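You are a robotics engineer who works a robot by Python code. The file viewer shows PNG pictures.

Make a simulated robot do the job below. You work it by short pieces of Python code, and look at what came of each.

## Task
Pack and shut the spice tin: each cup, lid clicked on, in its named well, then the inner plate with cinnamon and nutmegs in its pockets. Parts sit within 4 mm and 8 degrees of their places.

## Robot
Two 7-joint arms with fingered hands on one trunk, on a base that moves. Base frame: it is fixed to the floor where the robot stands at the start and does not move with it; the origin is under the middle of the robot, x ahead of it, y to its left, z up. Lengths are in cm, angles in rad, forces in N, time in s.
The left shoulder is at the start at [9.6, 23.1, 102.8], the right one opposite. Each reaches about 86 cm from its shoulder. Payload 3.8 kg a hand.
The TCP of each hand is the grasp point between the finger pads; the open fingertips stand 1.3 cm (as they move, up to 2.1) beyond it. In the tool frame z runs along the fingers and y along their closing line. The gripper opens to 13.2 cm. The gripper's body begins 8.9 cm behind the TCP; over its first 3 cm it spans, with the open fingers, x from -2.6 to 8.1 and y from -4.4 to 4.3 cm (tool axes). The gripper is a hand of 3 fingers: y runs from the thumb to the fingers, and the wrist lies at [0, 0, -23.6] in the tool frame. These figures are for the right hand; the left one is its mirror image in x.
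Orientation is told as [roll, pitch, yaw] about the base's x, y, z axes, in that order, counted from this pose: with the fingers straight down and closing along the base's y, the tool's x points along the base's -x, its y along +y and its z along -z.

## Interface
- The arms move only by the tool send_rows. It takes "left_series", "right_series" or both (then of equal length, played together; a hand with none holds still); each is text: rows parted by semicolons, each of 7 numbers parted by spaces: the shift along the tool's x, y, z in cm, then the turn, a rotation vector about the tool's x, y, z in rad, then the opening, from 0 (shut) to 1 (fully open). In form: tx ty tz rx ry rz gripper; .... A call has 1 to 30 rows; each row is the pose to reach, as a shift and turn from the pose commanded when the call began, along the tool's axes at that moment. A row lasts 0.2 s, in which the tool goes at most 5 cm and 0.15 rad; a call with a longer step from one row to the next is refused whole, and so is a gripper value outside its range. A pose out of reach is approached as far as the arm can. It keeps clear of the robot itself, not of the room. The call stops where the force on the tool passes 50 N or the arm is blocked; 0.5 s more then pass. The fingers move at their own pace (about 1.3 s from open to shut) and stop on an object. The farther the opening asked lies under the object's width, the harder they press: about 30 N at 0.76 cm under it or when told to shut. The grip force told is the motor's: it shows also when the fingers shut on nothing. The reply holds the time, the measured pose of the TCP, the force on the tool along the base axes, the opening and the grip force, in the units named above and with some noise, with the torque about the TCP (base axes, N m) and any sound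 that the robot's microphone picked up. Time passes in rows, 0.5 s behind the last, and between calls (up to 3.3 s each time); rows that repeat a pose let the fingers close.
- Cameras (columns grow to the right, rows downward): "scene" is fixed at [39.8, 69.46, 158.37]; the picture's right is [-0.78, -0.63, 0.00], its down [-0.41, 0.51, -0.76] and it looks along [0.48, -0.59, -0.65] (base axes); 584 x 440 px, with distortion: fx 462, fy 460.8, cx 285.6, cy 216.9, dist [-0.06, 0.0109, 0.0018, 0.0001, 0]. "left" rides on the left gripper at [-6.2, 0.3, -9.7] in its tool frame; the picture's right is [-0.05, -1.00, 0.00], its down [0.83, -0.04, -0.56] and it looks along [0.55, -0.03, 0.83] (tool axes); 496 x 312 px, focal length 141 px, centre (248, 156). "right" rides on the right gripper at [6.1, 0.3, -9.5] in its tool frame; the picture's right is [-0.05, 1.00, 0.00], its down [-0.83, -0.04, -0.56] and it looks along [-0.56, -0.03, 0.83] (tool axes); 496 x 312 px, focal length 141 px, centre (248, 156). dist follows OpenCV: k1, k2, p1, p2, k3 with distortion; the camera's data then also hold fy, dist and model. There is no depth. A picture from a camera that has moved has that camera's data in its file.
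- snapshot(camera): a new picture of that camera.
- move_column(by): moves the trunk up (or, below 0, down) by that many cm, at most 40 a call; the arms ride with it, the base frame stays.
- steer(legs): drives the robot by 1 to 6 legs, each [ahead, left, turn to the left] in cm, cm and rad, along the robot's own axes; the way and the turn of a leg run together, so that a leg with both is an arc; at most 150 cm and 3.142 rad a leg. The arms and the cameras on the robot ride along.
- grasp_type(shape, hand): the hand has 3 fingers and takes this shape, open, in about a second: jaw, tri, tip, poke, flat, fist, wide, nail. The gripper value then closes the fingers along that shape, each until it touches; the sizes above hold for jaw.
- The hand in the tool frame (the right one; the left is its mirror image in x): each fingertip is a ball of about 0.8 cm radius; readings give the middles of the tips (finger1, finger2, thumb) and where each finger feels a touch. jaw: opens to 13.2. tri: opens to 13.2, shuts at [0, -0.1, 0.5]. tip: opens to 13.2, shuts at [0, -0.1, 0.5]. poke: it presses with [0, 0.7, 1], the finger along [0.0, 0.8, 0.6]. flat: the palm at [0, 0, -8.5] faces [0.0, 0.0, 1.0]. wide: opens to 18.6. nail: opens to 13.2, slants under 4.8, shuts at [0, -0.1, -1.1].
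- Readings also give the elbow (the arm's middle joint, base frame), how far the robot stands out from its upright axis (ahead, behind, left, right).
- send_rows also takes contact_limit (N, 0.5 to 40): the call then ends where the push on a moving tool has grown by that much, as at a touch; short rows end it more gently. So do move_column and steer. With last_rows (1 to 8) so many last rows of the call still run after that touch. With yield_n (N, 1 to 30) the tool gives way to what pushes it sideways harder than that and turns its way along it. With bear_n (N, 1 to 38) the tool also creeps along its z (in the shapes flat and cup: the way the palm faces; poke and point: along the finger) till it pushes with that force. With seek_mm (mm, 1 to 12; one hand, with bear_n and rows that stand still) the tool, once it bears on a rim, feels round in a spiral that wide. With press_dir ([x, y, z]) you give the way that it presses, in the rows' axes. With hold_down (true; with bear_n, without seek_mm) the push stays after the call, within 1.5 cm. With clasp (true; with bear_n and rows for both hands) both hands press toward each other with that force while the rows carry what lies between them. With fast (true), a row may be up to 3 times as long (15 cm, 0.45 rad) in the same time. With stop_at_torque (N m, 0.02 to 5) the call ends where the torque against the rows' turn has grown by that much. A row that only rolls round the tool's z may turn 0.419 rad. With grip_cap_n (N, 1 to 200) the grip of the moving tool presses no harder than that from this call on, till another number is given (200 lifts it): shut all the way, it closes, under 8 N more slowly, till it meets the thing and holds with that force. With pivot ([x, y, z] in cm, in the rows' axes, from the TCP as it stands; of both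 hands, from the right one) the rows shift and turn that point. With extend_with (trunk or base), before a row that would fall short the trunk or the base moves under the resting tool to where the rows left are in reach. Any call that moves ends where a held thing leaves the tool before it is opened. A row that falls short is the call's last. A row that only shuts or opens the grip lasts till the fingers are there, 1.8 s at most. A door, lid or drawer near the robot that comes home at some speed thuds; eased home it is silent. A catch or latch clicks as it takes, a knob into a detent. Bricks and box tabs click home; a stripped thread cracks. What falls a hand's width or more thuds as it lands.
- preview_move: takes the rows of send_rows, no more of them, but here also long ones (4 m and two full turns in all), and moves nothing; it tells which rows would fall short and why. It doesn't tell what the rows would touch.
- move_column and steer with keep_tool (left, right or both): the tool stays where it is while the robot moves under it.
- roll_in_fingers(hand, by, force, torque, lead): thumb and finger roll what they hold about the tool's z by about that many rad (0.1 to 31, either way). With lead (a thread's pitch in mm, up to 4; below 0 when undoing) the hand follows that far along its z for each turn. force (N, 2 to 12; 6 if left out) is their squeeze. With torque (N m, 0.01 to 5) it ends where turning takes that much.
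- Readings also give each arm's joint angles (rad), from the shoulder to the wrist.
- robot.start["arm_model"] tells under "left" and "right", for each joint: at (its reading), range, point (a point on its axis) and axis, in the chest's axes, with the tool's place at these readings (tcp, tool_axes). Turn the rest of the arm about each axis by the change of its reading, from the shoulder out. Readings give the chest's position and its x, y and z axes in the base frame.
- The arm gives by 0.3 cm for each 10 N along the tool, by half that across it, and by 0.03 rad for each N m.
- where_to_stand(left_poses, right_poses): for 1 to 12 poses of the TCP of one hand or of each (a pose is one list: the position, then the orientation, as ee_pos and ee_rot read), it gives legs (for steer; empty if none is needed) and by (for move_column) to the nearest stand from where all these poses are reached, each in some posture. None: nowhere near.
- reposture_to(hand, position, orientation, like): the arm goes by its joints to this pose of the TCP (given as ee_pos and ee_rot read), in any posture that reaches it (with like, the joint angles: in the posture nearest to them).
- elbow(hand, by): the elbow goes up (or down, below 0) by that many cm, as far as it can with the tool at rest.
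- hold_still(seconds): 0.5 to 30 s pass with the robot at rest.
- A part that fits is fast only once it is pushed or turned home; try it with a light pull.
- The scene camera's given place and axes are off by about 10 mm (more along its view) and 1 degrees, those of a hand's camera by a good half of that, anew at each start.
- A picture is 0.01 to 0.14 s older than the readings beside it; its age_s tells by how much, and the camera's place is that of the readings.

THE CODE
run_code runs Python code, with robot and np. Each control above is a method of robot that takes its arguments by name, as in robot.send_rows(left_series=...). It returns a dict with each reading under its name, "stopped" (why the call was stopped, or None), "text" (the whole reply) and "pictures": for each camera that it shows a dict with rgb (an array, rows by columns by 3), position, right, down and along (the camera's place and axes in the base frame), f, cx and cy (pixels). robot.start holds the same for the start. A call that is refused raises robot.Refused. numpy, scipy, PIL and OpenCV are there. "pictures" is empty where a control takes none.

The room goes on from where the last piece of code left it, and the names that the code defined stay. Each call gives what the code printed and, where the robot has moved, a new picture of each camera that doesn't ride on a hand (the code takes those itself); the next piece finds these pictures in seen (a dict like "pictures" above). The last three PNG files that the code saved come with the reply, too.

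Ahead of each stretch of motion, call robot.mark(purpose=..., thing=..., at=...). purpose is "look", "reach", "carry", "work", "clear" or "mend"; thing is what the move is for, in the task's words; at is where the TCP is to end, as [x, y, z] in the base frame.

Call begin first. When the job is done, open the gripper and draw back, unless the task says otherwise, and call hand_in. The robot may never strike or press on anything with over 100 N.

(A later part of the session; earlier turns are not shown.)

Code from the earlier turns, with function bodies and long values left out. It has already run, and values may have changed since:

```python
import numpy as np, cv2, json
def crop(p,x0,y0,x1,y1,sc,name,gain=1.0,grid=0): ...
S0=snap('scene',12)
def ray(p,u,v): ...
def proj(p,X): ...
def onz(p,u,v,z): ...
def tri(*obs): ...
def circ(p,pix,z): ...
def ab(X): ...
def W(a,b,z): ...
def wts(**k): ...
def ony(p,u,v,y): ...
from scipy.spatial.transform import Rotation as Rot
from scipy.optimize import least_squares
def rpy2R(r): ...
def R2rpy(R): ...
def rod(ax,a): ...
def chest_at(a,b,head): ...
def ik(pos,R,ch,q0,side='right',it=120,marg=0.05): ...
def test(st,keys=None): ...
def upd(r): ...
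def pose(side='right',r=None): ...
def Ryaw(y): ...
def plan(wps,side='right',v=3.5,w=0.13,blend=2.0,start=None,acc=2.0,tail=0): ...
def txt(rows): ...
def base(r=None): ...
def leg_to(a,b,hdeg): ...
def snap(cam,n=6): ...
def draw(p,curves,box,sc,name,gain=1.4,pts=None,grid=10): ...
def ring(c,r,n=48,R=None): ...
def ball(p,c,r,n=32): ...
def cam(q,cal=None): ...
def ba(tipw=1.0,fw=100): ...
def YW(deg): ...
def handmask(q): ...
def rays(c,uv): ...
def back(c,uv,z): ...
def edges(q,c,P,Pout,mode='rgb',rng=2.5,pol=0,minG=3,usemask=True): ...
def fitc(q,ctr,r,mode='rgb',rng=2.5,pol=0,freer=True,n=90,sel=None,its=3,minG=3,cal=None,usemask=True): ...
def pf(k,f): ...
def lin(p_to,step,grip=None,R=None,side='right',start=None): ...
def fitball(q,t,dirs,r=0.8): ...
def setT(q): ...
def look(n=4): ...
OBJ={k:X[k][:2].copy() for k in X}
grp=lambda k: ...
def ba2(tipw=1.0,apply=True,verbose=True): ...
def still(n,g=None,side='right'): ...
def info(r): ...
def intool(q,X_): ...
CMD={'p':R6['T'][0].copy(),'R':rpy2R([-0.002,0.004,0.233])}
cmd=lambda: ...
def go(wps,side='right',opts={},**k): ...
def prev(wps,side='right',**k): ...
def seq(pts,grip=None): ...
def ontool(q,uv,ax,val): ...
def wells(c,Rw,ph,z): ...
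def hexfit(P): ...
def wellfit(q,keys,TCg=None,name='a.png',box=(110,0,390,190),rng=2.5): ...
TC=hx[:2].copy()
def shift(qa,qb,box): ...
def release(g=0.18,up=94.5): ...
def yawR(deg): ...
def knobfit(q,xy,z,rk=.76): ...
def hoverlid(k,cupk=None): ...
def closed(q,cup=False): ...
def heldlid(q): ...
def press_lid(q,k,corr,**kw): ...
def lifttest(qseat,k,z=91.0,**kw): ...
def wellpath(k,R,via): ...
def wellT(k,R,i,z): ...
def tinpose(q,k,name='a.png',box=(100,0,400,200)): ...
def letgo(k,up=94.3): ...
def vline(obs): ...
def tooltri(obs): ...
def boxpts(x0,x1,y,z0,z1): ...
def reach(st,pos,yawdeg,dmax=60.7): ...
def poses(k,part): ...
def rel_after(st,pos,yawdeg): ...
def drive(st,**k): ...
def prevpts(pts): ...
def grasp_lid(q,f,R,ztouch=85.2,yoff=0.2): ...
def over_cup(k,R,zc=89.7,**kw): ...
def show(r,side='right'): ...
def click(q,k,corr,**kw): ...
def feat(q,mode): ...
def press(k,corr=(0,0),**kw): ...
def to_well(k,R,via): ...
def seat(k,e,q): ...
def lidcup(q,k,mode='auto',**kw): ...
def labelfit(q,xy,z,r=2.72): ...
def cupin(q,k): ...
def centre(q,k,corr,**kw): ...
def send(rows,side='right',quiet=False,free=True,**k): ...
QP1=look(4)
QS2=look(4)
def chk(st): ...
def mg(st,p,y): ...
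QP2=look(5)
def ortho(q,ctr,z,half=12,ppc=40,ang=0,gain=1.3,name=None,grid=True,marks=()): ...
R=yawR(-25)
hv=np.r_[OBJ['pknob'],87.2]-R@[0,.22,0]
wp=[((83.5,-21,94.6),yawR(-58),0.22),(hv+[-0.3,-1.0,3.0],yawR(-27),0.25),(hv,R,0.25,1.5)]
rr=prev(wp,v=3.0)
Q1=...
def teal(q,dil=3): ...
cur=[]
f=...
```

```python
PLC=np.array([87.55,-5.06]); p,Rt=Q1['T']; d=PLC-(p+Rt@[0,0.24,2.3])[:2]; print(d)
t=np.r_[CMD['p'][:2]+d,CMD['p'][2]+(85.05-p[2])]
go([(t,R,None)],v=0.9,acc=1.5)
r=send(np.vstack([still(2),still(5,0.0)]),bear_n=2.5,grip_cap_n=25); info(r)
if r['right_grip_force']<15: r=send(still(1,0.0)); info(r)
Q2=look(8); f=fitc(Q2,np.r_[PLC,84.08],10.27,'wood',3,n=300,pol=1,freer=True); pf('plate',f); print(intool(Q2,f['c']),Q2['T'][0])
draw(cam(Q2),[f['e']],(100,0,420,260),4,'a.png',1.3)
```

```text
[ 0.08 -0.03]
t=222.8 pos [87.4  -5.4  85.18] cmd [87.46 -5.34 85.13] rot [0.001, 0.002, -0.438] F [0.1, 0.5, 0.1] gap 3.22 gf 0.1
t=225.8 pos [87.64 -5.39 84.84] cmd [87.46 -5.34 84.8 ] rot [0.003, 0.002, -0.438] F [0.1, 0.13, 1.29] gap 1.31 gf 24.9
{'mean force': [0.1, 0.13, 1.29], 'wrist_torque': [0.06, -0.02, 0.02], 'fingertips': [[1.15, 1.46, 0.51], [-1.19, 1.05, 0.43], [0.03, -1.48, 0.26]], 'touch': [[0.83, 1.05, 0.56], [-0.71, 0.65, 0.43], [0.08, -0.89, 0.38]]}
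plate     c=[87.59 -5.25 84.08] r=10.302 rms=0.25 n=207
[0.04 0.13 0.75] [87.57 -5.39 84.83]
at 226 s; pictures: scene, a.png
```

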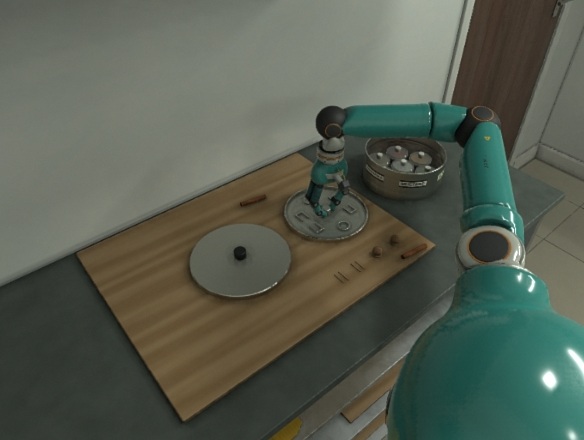

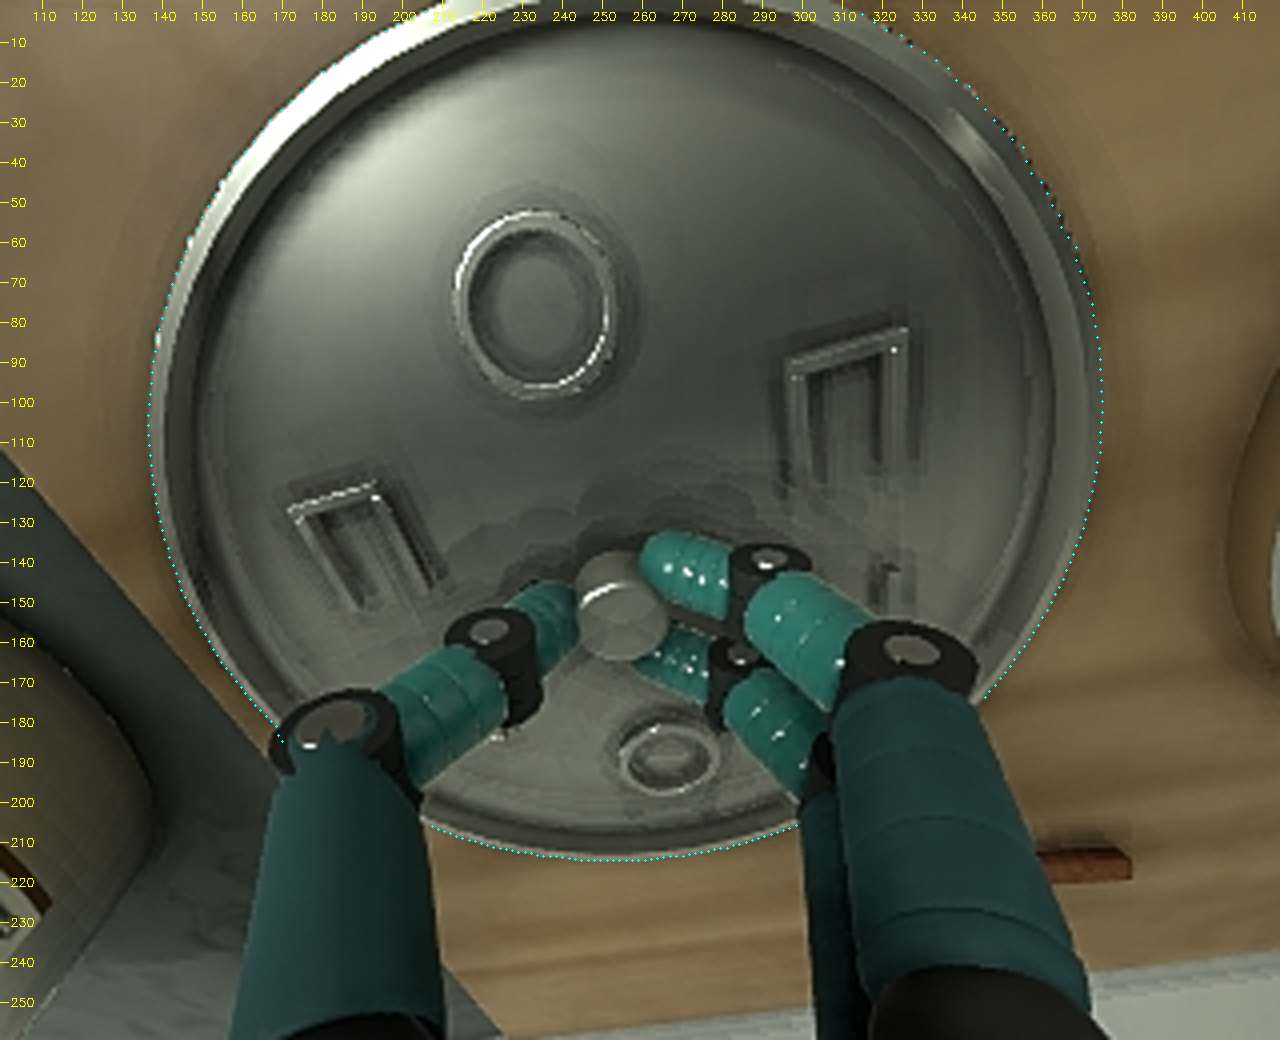

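```python
POFF=np.array([0.04,0.13,0]); R=yawR(-102); TCn=TC+[-0.16,-0.05]
tg=np.r_[TCn,94.2]-R@POFF
robot.mark(purpose='carry',thing='inner plate into the tin',at=[tg[0],tg[1],90.2])
p=CMD['p'].copy(); u=(p[:2]-tg[:2]); u/=np.linalg.norm(u)
wp=[([p[0],p[1],87.0],yawR(-25),0,1.2),([p[0]-0.2,p[1]-1.0,94.0],yawR(-38),0,2.0),(np.r_[tg[:2]+8*u+[0.5,0],94.8],yawR(-98),0,2.2),(np.r_[tg[:2]+5.5*u,94.4],R,0,1.5)]
rr=prev(wp,v=2.2,w=0.1)
if 'every row is in reach' in rr['text']:
    r=go(wp,v=2.2,w=0.1,tail=2); info(r); print(r['right_joint angles'])
    Q3=look(8); crop(Q3,80,0,430,290,4,'a.png',1.3)
```

```text
20 rows: every row is in reach
t=230.3 pos [ 82.16 -26.89  94.27] cmd [ 82.12 -26.85  94.32] rot [0.003, 0.002, -1.773] F [-0.15, 0.3, -1.72] gap 1.27 gf 24.9
{'mean force': [-0.15, 0.3, -1.72], 'wrist_torque': [0.0, -0.03, -0.05], 'fingertips': [[1.15, 1.46, 0.51], [-1.19, 1.09, 0.54], [-0.02, -1.4, 0.3]], 'touch': [[0.83, 1.01, 0.55], [-0.87, 0.78, 0.48], [-0.03, -0.82, 0.28]]}
[1.941, 2.122, -1.274, 1.424, 1.847, -1.766, 0.202]
at 230 s; pictures: scene, a.png
```

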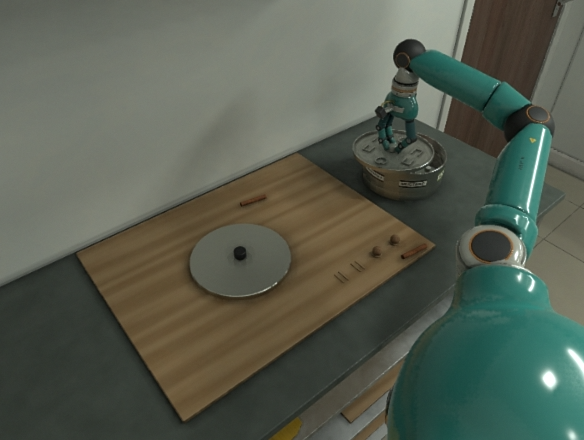

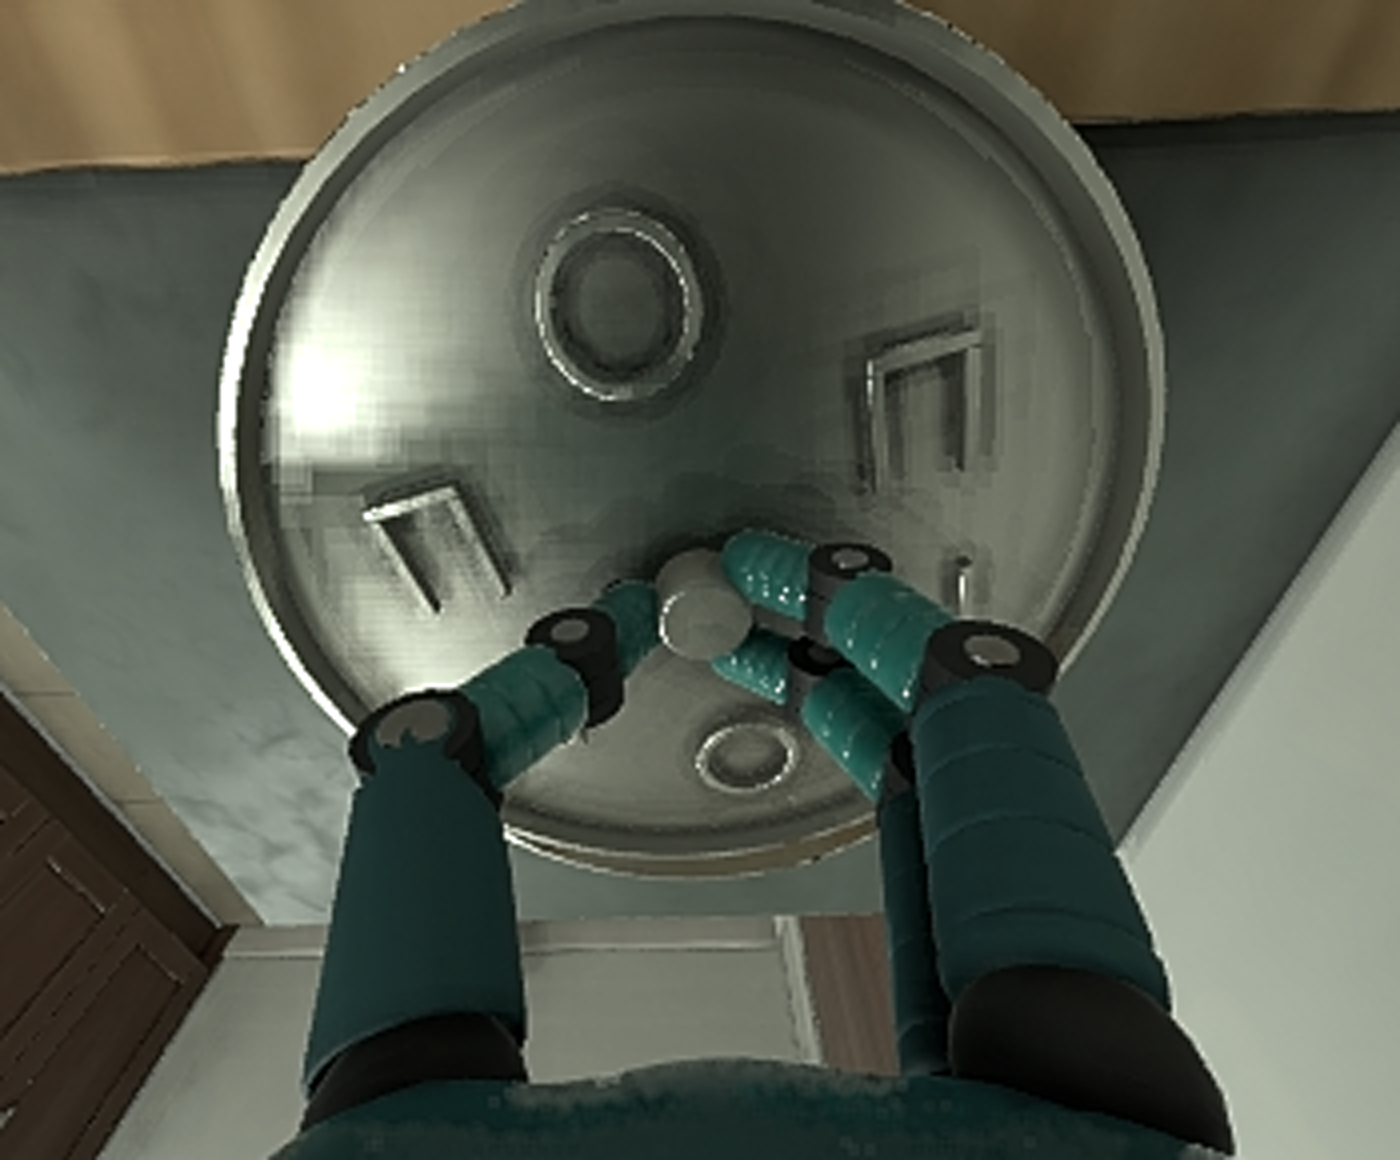

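```python
p,Rt=Q3['T']; pc=p+Rt@[0.04,0.13,0.75]
f=fitc(Q3,pc,10.30,'rgb',2,n=300,freer=True); pf('plate',f); print(intool(Q3,f['c']),p)
ft=fitc(Q3,[*TCn,90.65],10.58,'ridge',2.5,n=720,freer=False,sel=lambda P,uv:(uv[:,1]>212)&(uv[:,0]>215)&(uv[:,0]<295),minG=1); pf('tin',ft)
S=snap('scene',12)
cs=cam(S)
draw(cs,[ring(pc,10.3,90),ring([*TC,90.65],10.58,90)],(345,115,455,205),12,'a.png',1.6)
draw(cam(Q3),[ring(pc,10.3,200),ring([*TCn,90.65],10.58,200)],(190,190,320,235),11,'b.png',1.6)
```

```text
plate     c=[82.06 -26.76 93.54] r=10.163 rms=0.68 n=119
[ 0.19 -0.05  0.75] [ 82.07 -26.96  94.29]
tin       c=[80.89 -32.35 90.65] r=10.580 rms=0.29 n=137
at 230 s; pictures: a.png, b.png
```

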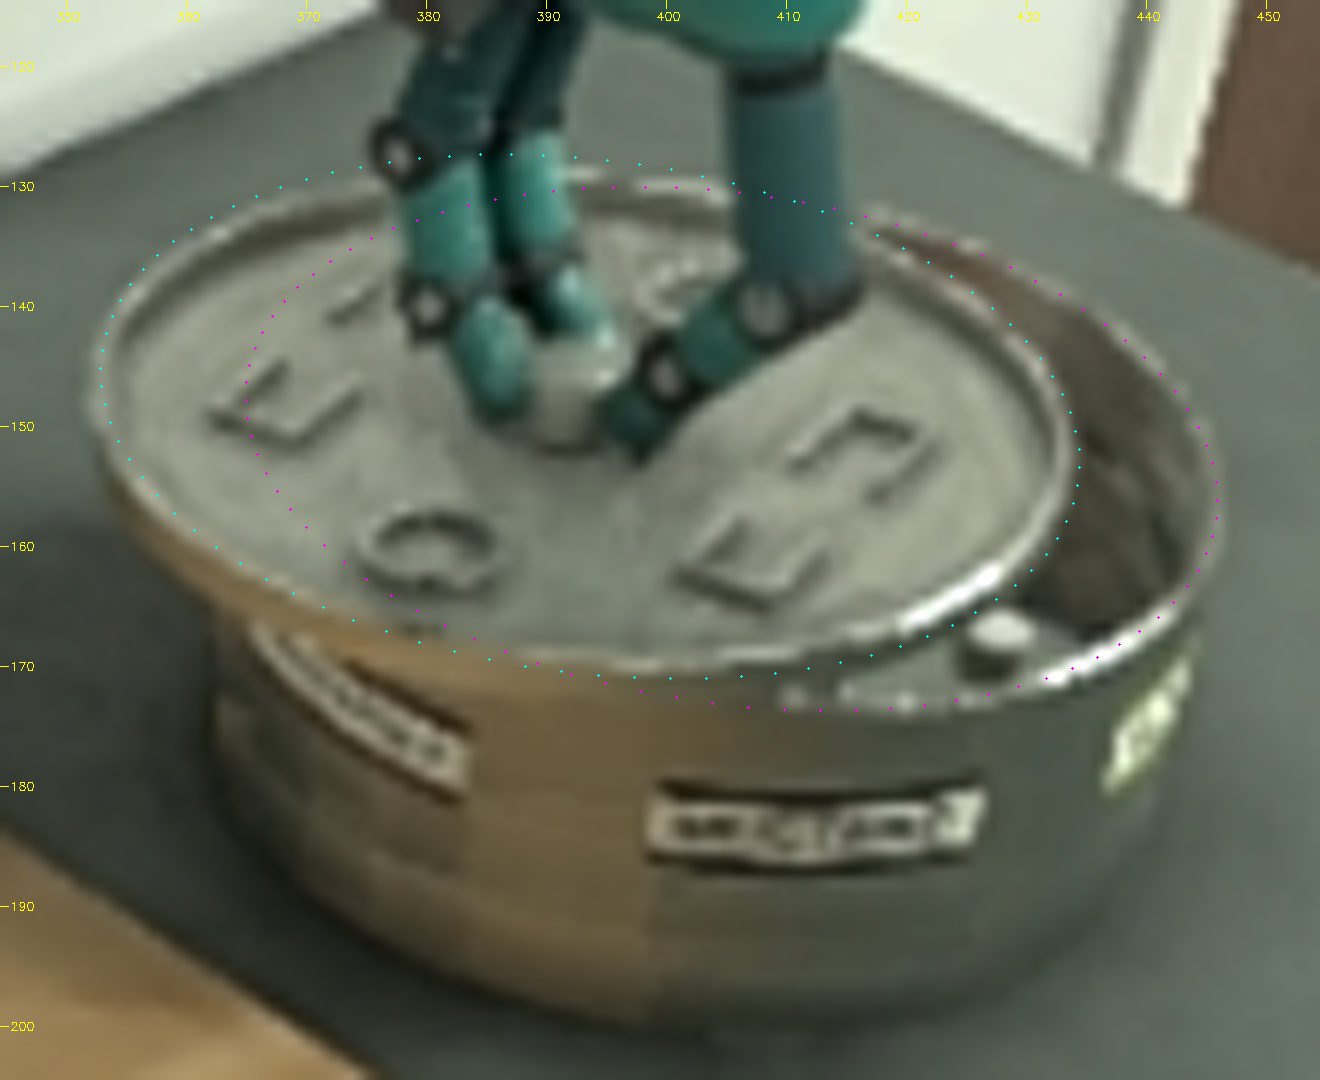

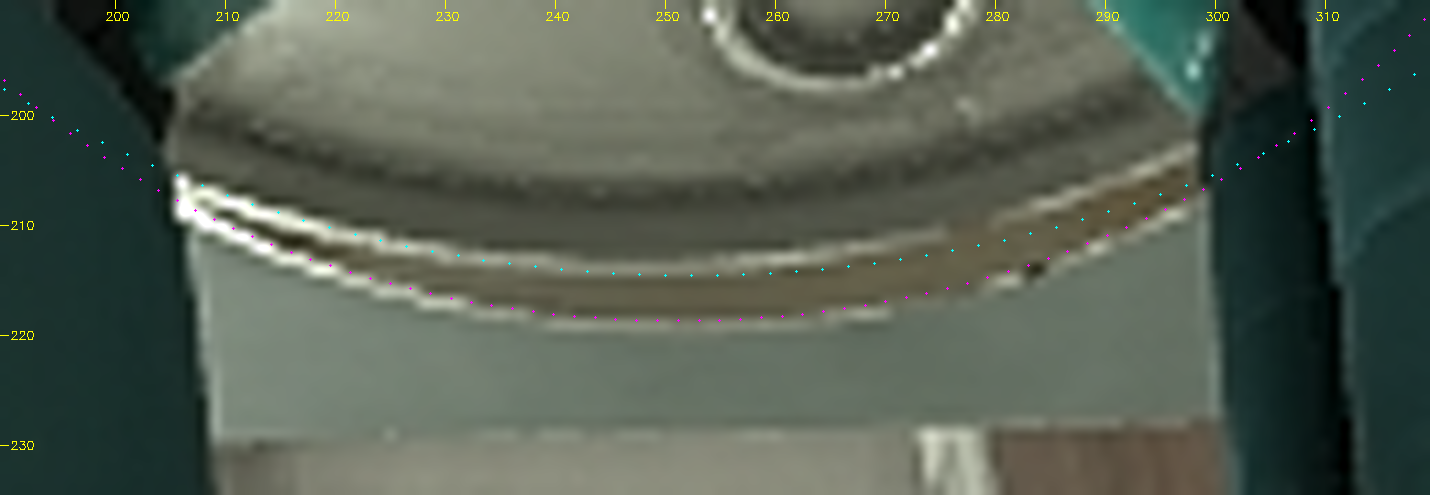

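```python
def ring3(c,r,tilt,n=240):
    P=ring([0,0,0],r,n); return np.array(c)+Rot.from_rotvec([tilt[0],tilt[1],0]).apply(P)
def fit3(obs,c,r,tilt=(0,0),free=(1,1,1,1,1,0),its=3,prior=None):
    """obs: list of (q,mode,pol,dr,rng,sel,weight,usemask); circle with tilt. x=[cx,cy,cz,tx,ty,r]"""
    x=np.r_[c,tilt,r].astype(float); fr=np.array(free,bool); x00=x.copy()
    for it in range(its):
        E=[]
        for q,mode,pol,dr,rng,sel,w,um in obs:
            c_=cam(q); P=ring3(x[:3],x[5]+dr,x[3:5]); e,ok,ppc=edges(q,c_,P,ring3(x[:3],x[5]+dr+.02,x[3:5]),mode,rng if it==0 else min(rng,1.8),pol,1.5,um)
            ok&=(P-c_['position'])@c_['along']>1
            if sel is not None: ok&=sel(P,proj(c_,P))
            E.append((c_,e[ok],ppc[ok],dr,w))
        def res(y):
            z=x.copy(); z[fr]=y; n=Rot.from_rotvec([z[3],z[4],0]).apply([0,0,1]); out=[]
            for c_,e,ppc,dr,w in E:
                B=back(c_,e,z[2]); o=c_['position']; D=B-o; t=((z[:3]-o)@n)/(D@n); X=o+D*t[:,None]
                out.append((np.linalg.norm(X-z[:3],axis=1)-z[5]-dr)*ppc*w)
            if prior is not None: out.append((z-x00)*np.array(prior))
            return np.concatenate(out)
        s=least_squares(res,x[fr],loss='cauchy',f_scale=0.4); x[fr]=s.x
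    rr=s.fun; return dict(c=x[:3],tilt=x[3:5],r=x[5],rms=float(np.sqrt(np.mean(np.minimum(rr**2,1)))),n=int((abs(rr)<.7).sum()),N=len(rr),e=[e for _,e,_,_,_ in E])
def p3(n,f,q=None):
    print(n,'c',f['c'].round(2),'tilt deg',np.degrees(f['tilt']).round(2),'r %.2f rms %.2f n %d/%d'%(f['r'],f['rms'],f['n'],f['N']), '' if q is None else ('tool',intool(q,f['c']).round(2),'tilt in tool',np.degrees(q['T'][1].T@np.r_[f['tilt'],0]).round(2)))
f2=fit3([(Q2,'wood',1,0,3,None,1,True)],[87.59,-5.25,84.08],10.29); p3('Q2',f2,Q2)
f1=fit3([(Q1,'wood',1,0,3,None,1,True)],[87.55,-5.06,84.08],10.29); p3('Q1',f1,Q1)
f3=fit3([(Q3,'lum',-1,0,3.5,None,1,True)],pc,10.29,its=4); p3('Q3',f3,Q3)
fs=fit3([(S,'ridge',0,-0.12,2.5,None,1,False)],pc,10.29,its=4,prior=[0,0,10,0,0,0]); p3('S',fs)
draw(cam(Q3),[f3['e'][0]],(110,0,400,240),5,'a.png',1.3)
draw(cs,[fs['e'][0],ring3(f3['c'],10.17,f3['tilt'],90)],(345,115,455,205),12,'b.png',1.6)
```

```text
Q2 c [87.57 -5.24 84.09] tilt deg [-0.06 -0.13] r 10.29 rms 0.23 n 169/175 ('tool', array([0.06, 0.14, 0.74]), 'tilt in tool', array([ 0.  , -0.15, -0.  ]))
Q1 c [87.57 -5.05 84.06] tilt deg [-0.11  0.04] r 10.29 rms 0.28 n 194/204 ('tool', array([-0.1 ,  0.26,  2.96]), 'tilt in tool', array([ 0.11, -0.01,  0.  ]))
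Q3 c [ 82.31 -26.91  93.49] tilt deg [0.25 2.99] r 10.29 rms 0.27 n 158/166 ('tool', array([0.1 , 0.22, 0.8 ]), 'tilt in tool', array([ 2.98, -0.35,  0.  ]))
S c [ 82.59 -27.35  93.16] tilt deg [0.77 2.31] r 10.29 rms 0.31 n 217/236
at 230 s; pictures: a.png, b.png
```

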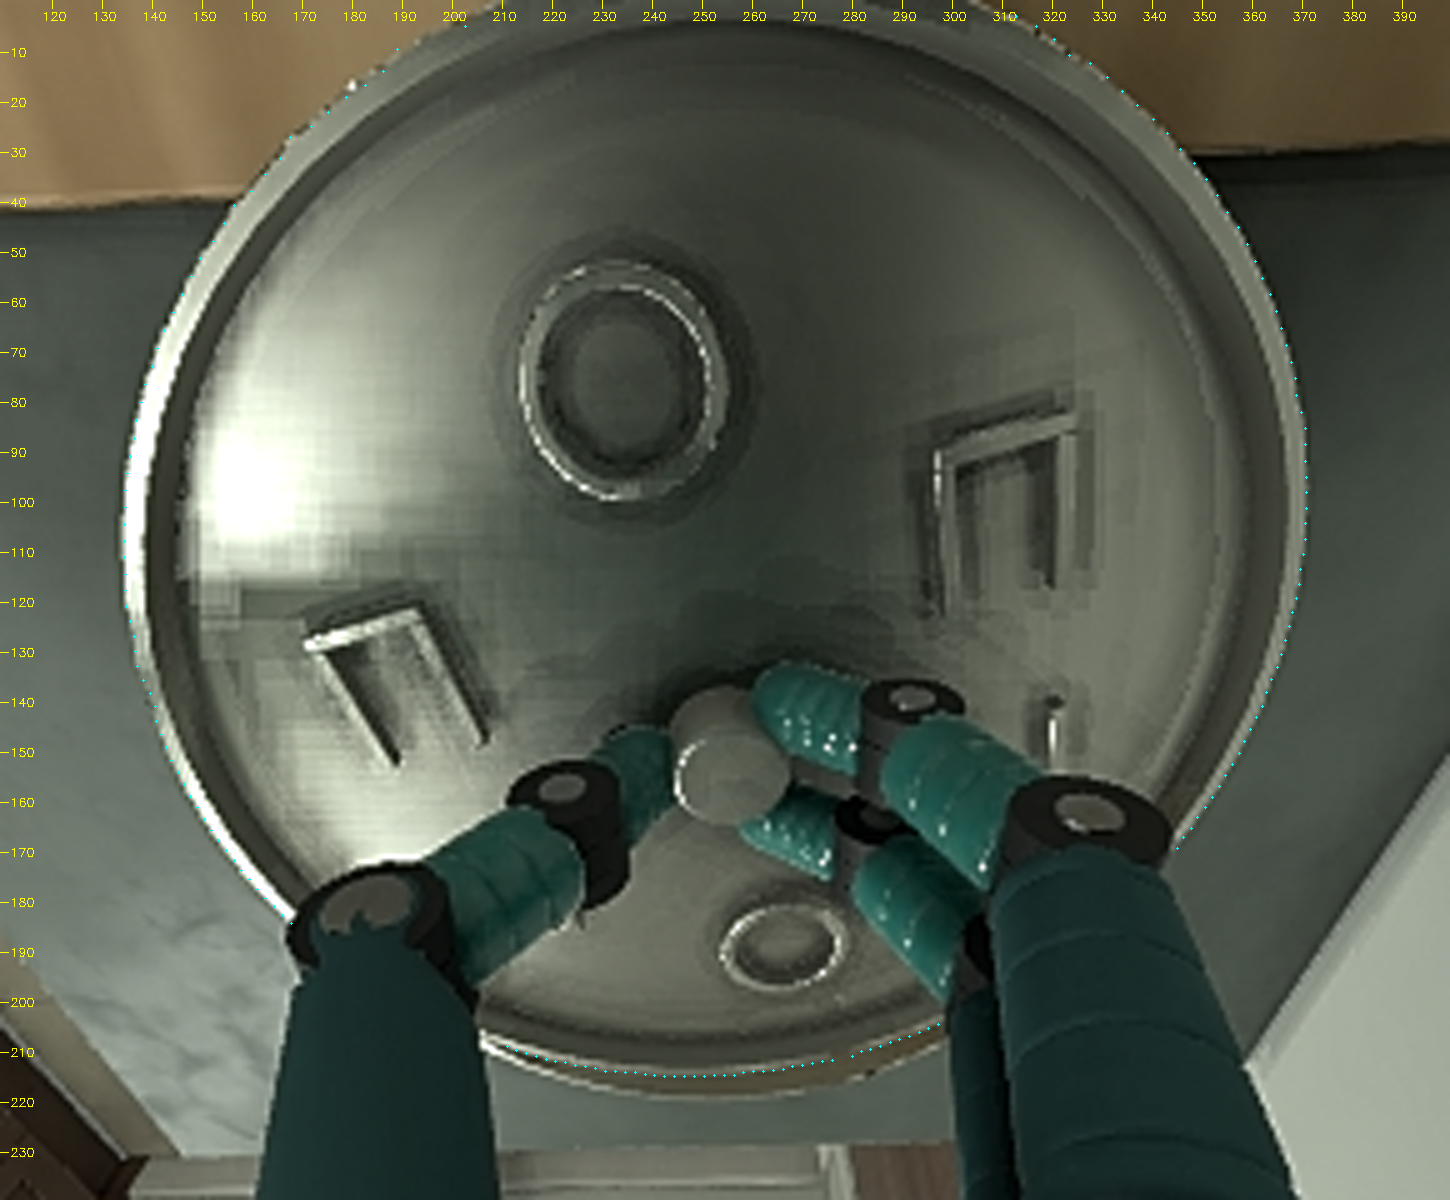

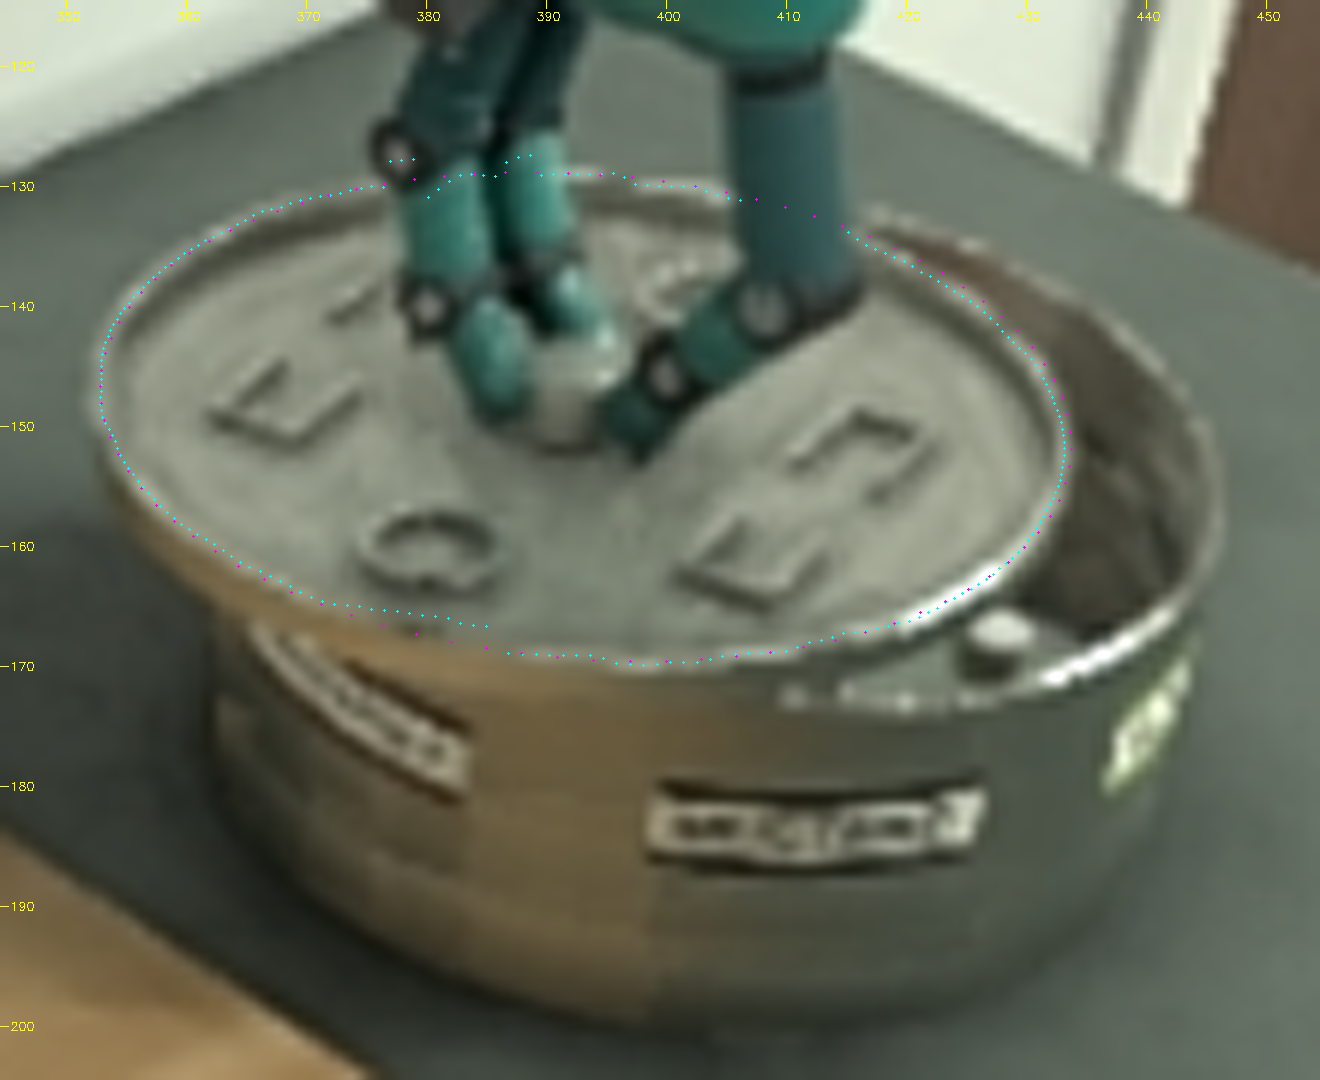

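```python
PT=intool(Q3,f3['c']); Rm=Q3['T'][1]
Rl=Rot.from_rotvec(np.r_[-f3['tilt'],0]).as_matrix(); Rn=Rl@CMD['R']
dcm=CMD['p']-Q3['T'][0]; print('cmd-meas',dcm)
tgm=np.r_[TCn,90.65+1.28+0.55]-(Rl@Rm)@PT; print(tgm)
wp=[(tgm+dcm+[0,0,0.6],Rn,0,1.5),(tgm+dcm,Rn,0,0.6)]
r=go(wp,v=1.5,tail=2); info(r)
Q4=look(8); S=snap('scene',12); cs=cam(S)
p,Rt=Q4['T']; f4=fit3([(Q4,'lum',-1,0,3.5,None,1,True)],p+Rt@PT,10.29,its=4); p3('Q4',f4,Q4); print('want',TCn)
fs=fit3([(S,'ridge',0,-0.12,2.0,None,1,False)],f4['c'],10.29,f4['tilt'],its=4,free=(1,1,0,0,0,0)); p3('S',fs)
fts=fitc(seen['scene'],[*TC,90.65],10.58,'ridge',2,n=200,freer=False,usemask=False) 
draw(cs,[fs['e'][0],ring([*TC,90.65],10.58,90)],(350,115,460,205),12,'b.png',1.6)
crop(Q4,80,0,430,290,4,'a.png',1.3)
```

```text
cmd-meas [0.05 0.11 0.03]
[ 80.57 -32.15  93.27]
t=232.2 pos [ 80.83 -32.07  93.27] cmd [ 80.7  -32.05  93.29] rot [0.052, 0.009, -1.779] F [-0.41, 0.01, -1.88] gap 1.27 gf 24.8
{'mean force': [-0.41, 0.01, -1.88], 'wrist_torque': [0.02, 0.01, 0.0], 'fingertips': [[1.15, 1.46, 0.51], [-1.19, 1.09, 0.54], [-0.02, -1.4, 0.3]], 'touch': [[0.87, 1.01, 0.43], [-0.84, 0.84, 0.51], [0.0, -0.83, 0.28]]}
Q4 c [ 81.03 -32.07  92.57] tilt deg [0.08 0.18] r 10.29 rms 0.21 n 161/163 ('tool', array([0.1 , 0.23, 0.8 ]), 'tilt in tool', array([0.19, 0.04, 0.  ]))
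want [ 80.85 -32.1 ]
S c [ 81.05 -32.09  92.57] tilt deg [0.08 0.18] r 10.29 rms 0.53 n 177/229 
Traceback (most recent call last):
  File "code114", line 10, in <module>
    fts=fitc(seen['scene'],[*TC,90.65],10.58,'ridge',2,n=200,freer=False,usemask=False)
  File "code22", line 45, in fitc
    c=cam(q,cal); ctr=np.array(ctr,float); r0=r
  File "code18", line 5, in cam
    cal=cal or CAL; c=cal[q['cam']]; o={k:q[k] for k in q if k in('rgb','cx','cy','dist','cam')}
                          ~^^^^^^^
KeyError: 'cam'
at 232 s; pictures: scene
```

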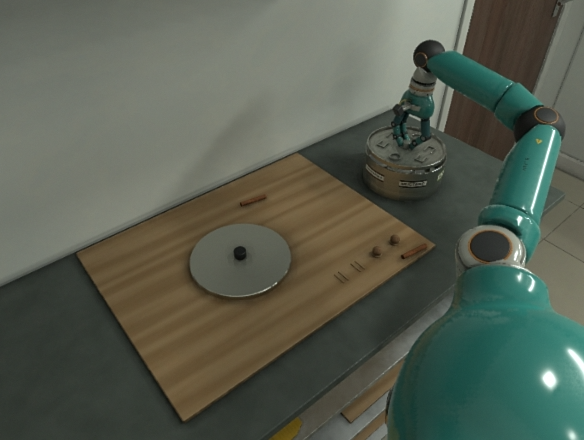

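```python
ft0=fitc(S0,[*TC,90.65],10.58,'ridge',2,n=200,freer=False,usemask=False); pf('tin start',ft0)
S=snap('scene',24); cs=cam(S)
near=lambda P,uv:(uv[:,1]>150)
ft=fitc(S,[*TC,90.65],10.58,'ridge',1.2,n=200,freer=False,usemask=False,sel=near); pf('tin now',ft)
fs=fit3([(S,'ridge',0,-0.12,1.5,None,1,False)],f4['c'],10.29,f4['tilt'],its=4,free=(1,1,0,0,0,0)); p3('S',fs)
draw(cs,[fs['e'][0],ft['e']],(350,115,460,205),12,'b.png',1.6)
crop(S,350,115,460,205,12,'a.png',1.6)
```

```text
tin start c=[81.01 -32.19 90.65] r=10.580 rms=0.21 n=197
tin now   c=[80.96 -32.15 90.65] r=10.580 rms=0.46 n=53
S c [ 81.05 -32.08  92.57] tilt deg [0.08 0.18] r 10.29 rms 0.52 n 181/227
at 232 s; pictures: b.png, a.png
```

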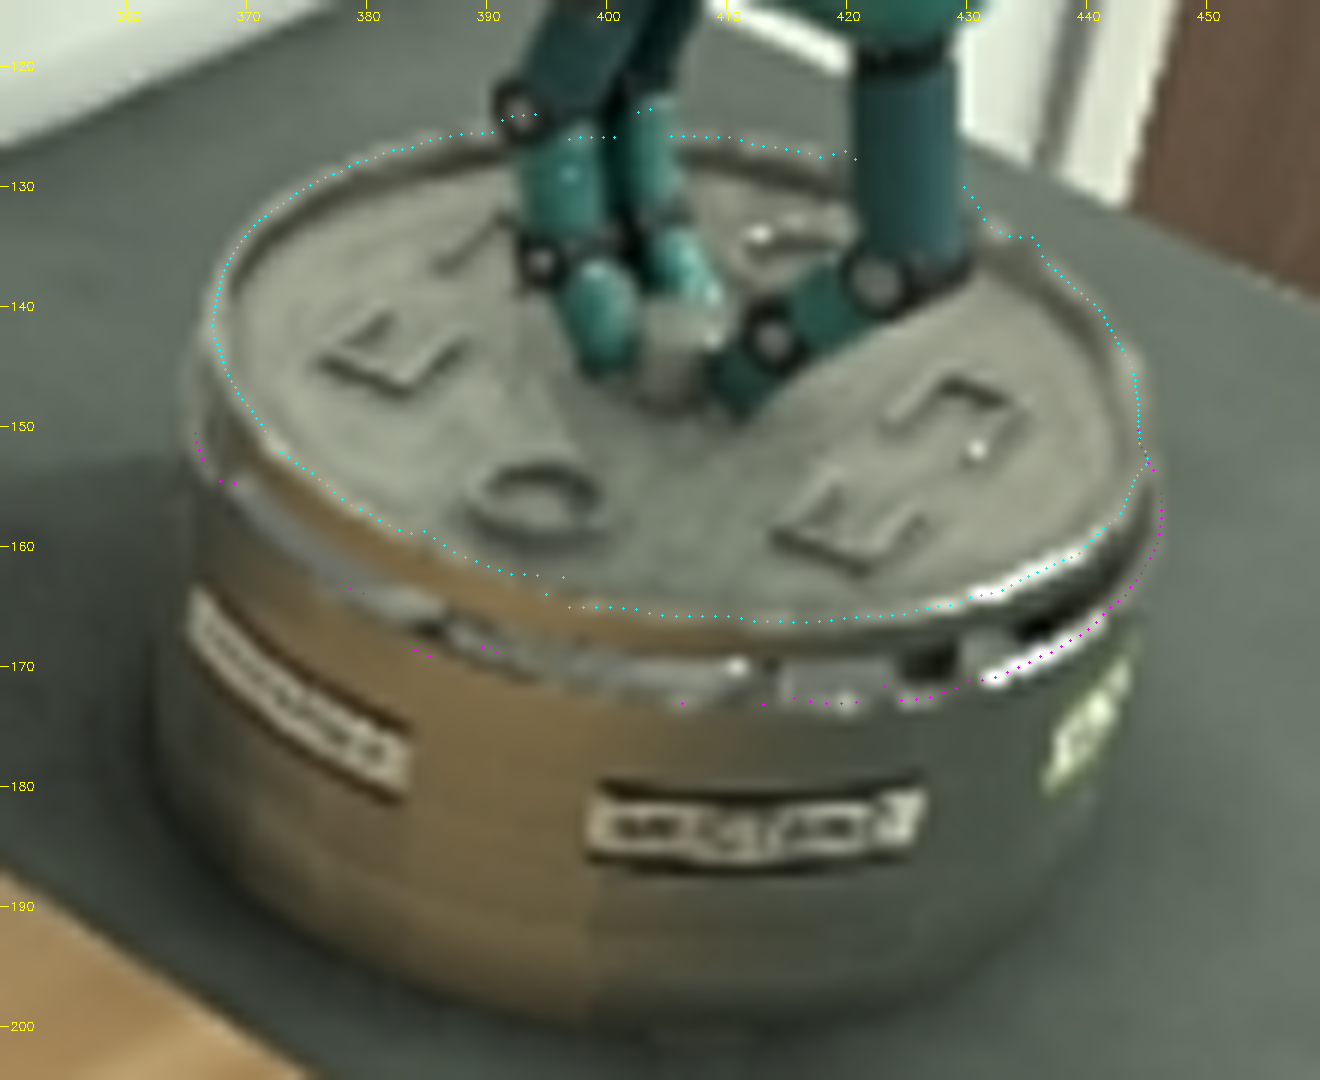

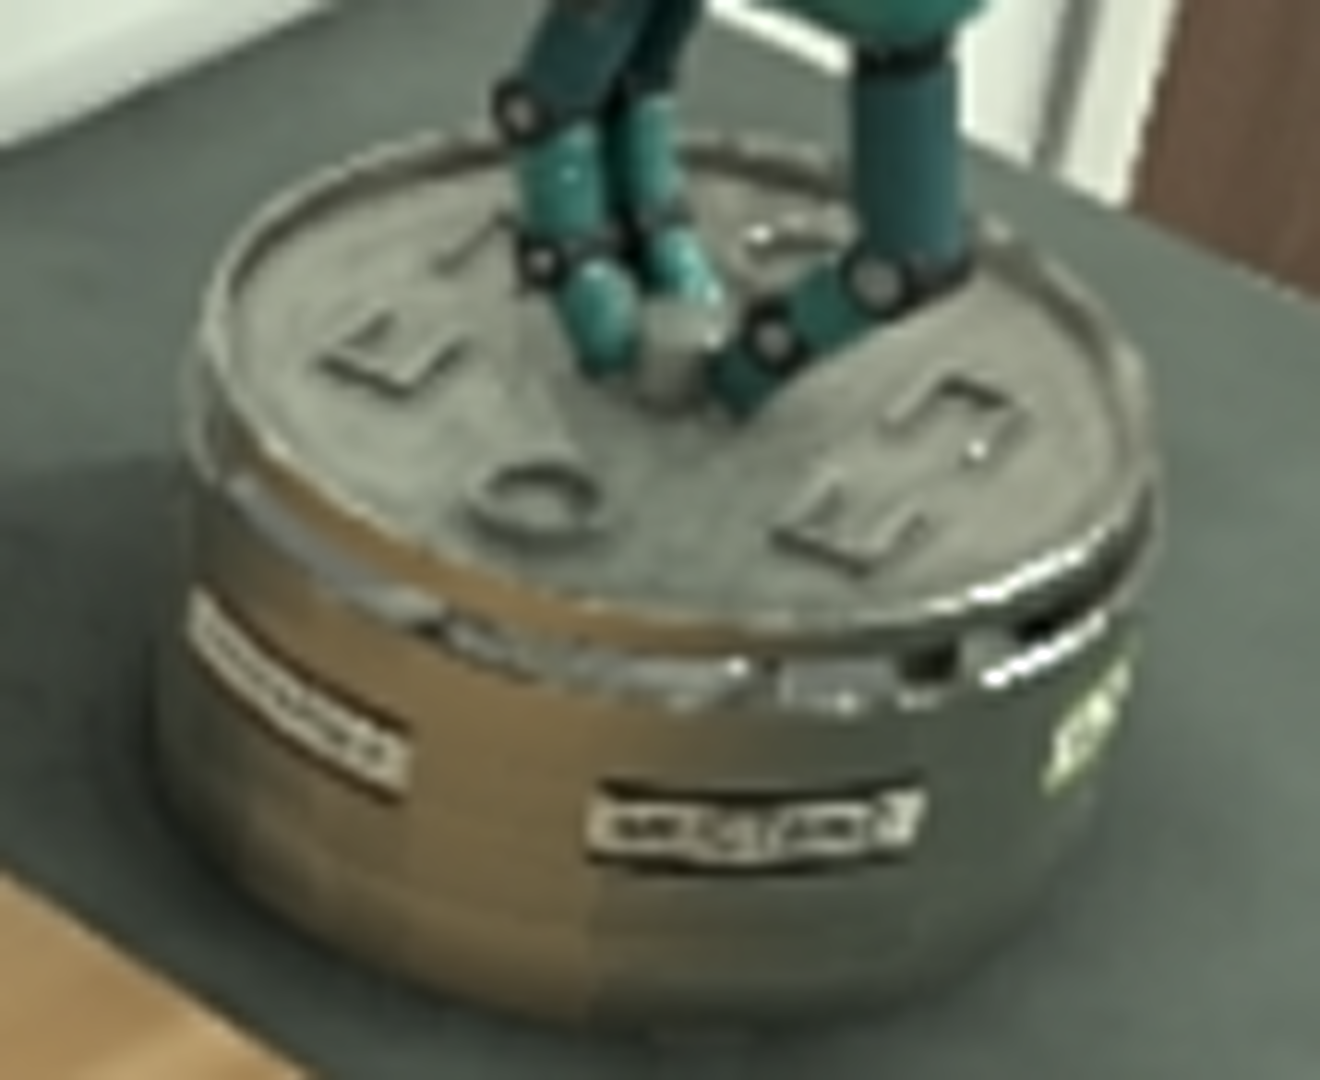

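```python
c=CMD['p']+[-0.12,-0.06,0]; dz=CMD['p'][2]-Q4['T'][0][2]
r=send(seq([([c[0],c[1],93.0+dz],None,0.15),([c[0],c[1],91.5+dz],None,0.2)]),contact_limit=2.5); info(r)
Q5=look(6); p,Rt=Q5['T']; f5=fit3([(Q5,'lum',-1,0,2.0,None,1,True)],p+Rt@PT,10.29,its=4); p3('Q5',f5,Q5)
draw(cam(Q5),[f5['e'][0]],(100,0,400,240),5,'a.png',1.3)
```

```text
t=234.8 pos [ 80.62 -32.06  91.43] cmd [ 80.59 -32.09  91.43] rot [0.052, 0.009, -1.779] F [0.6, 0.1, -2.1] gap 1.27 gf 25.0
{'wrist_torque': [-0.03, 0.0, -0.03], 'fingertips': [[1.15, 1.46, 0.51], [-1.19, 1.09, 0.54], [-0.02, -1.4, 0.3]], 'touch': [[0.79, 1.08, 0.51], [-0.88, 0.81, 0.53], [-0.05, -0.69, 0.28]]}
Q5 c [ 80.81 -32.07  90.69] tilt deg [ 0.21 -0.09] r 10.29 rms 0.20 n 166/170 ('tool', array([0.08, 0.2 , 0.81]), 'tilt in tool', array([-0.04,  0.23,  0.01]))
at 235 s; pictures: scene, a.png
```

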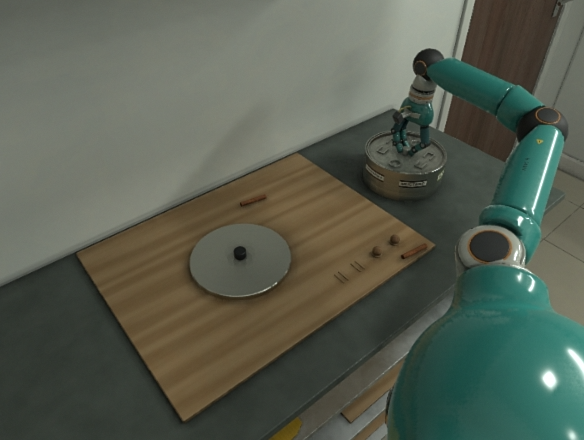

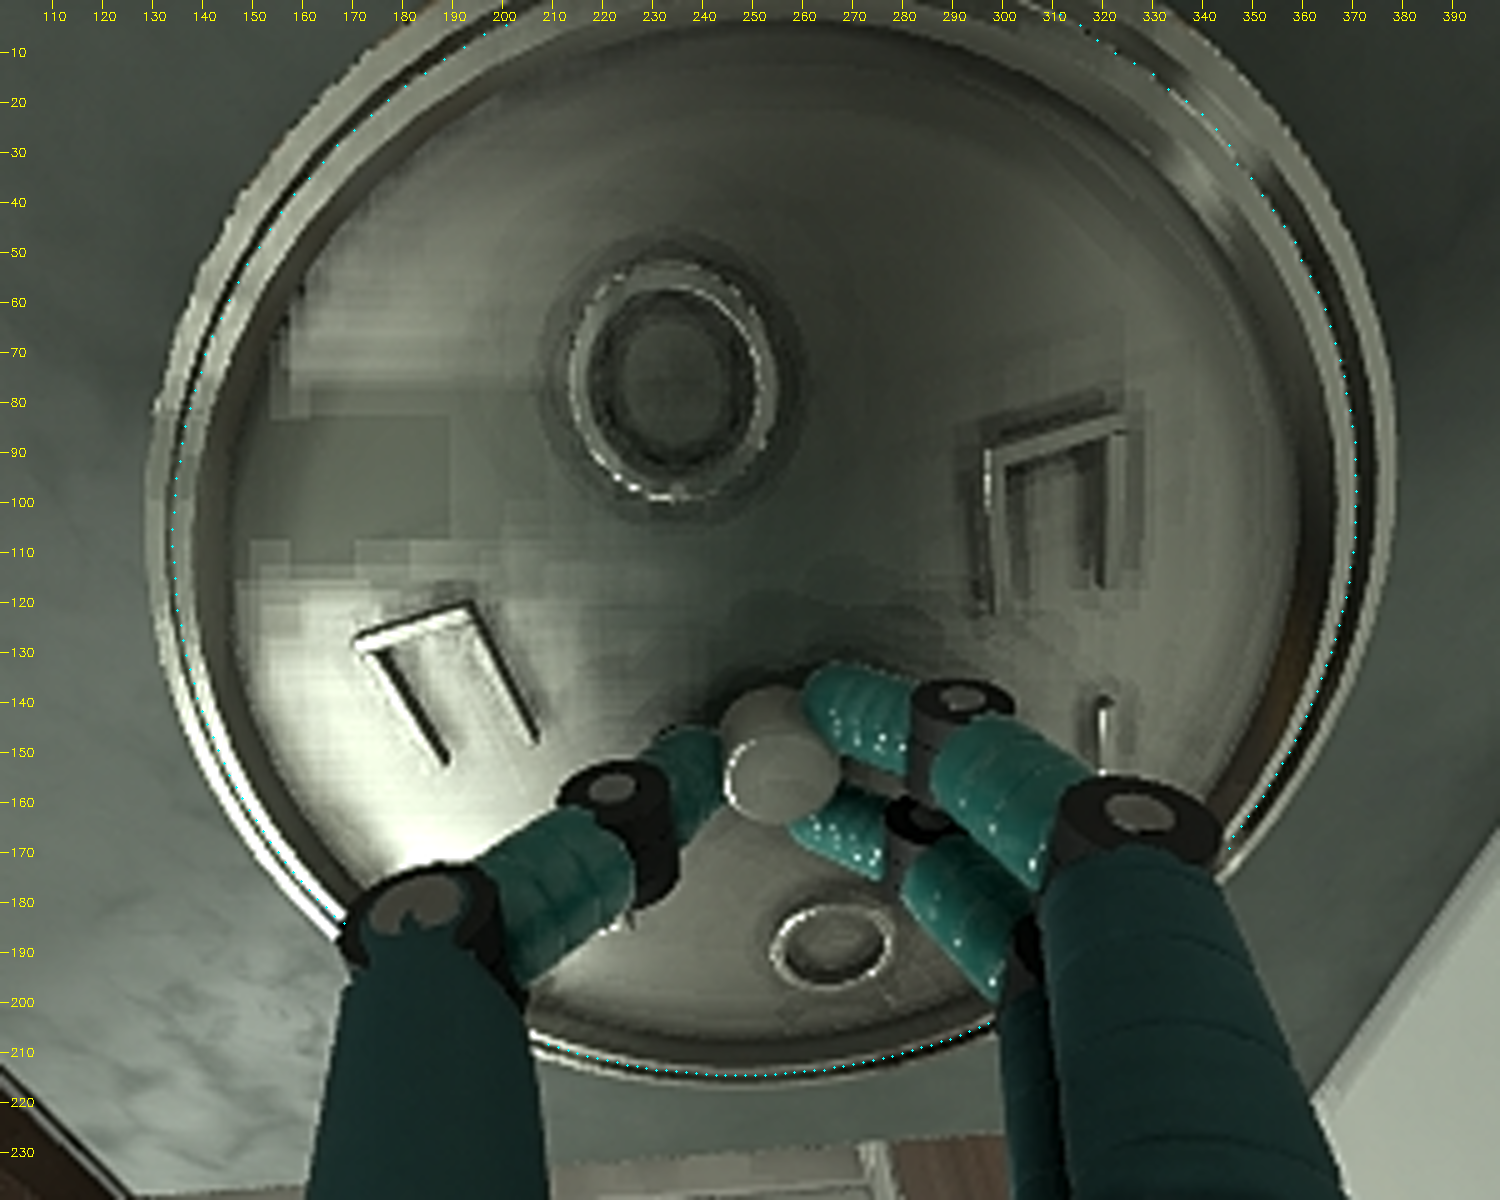

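```python
fo=fit3([(Q5,'lum',-1,0,2.0,None,1,True)],[*TCn,90.65],10.78,its=4,free=(1,1,0,0,0,1)); p3('tin outer',fo,Q5)
fi=fit3([(Q5,'lum',1,0,1.5,None,1,True)],fo['c'],10.48,its=4,free=(1,1,0,0,0,1)); p3('tin inner',fi,Q5)
e=np.clip(fo['c'][:2]-f5['c'][:2],-0.13,0.13); print(e)
c=CMD['p']+np.r_[e*0.8,0]; dz=CMD['p'][2]-Q5['T'][0][2]
r=send(seq([([c[0],c[1],90.8+dz],None,0.25),([c[0],c[1],89.6+dz],None,0.13)]),contact_limit=4); info(r)
Q6=look(6); p,Rt=Q6['T']; f6=fit3([(Q6,'lum',-1,0,2.0,None,1,True)],p+Rt@PT,10.29,its=4); p3('Q6',f6,Q6)
draw(cam(Q6),[f6['e'][0]],(100,0,400,240),5,'a.png',1.3)
```

```text
tin outer c [ 80.92 -32.21  90.65] tilt deg [0. 0.] r 10.87 rms 0.29 n 153/156 ('tool', array([-0.05,  0.33,  0.85]), 'tilt in tool', array([0., 0., 0.]))
tin inner c [ 80.91 -32.2   90.65] tilt deg [0. 0.] r 10.59 rms 0.21 n 164/168 ('tool', array([-0.03,  0.32,  0.85]), 'tilt in tool', array([0., 0., 0.]))
[ 0.11 -0.13]
t=238.0 pos [ 80.67 -32.21  89.93] cmd [ 80.68 -32.19  89.93] rot [0.052, 0.009, -1.779] F [0.4, -0.4, 0.0] gap 1.25 gf 25.2
   | stopped in row 13 (right hand): the force on the tool changed by as much as was asked; the commanded pose now lies on the row's line, as far along as the tool got
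{'wrist_torque': [0.03, 0.03, -0.03], 'fingertips': [[1.15, 1.46, 0.51], [-1.19, 1.09, 0.54], [-0.02, -1.4, 0.3]], 'touch': [[0.8, 0.97, 0.54], [-0.8, 0.78, 0.49], [0.01, -0.9, 0.4]]}
Q6 c [ 80.74 -32.23  89.11] tilt deg [ 0.39 -0.73] r 10.29 rms 0.47 n 130/157 ('tool', array([0.05, 0.11, 0.9 ]), 'tilt in tool', array([-0.64,  0.53,  0.02]))
at 238 s; pictures: scene, a.png
```

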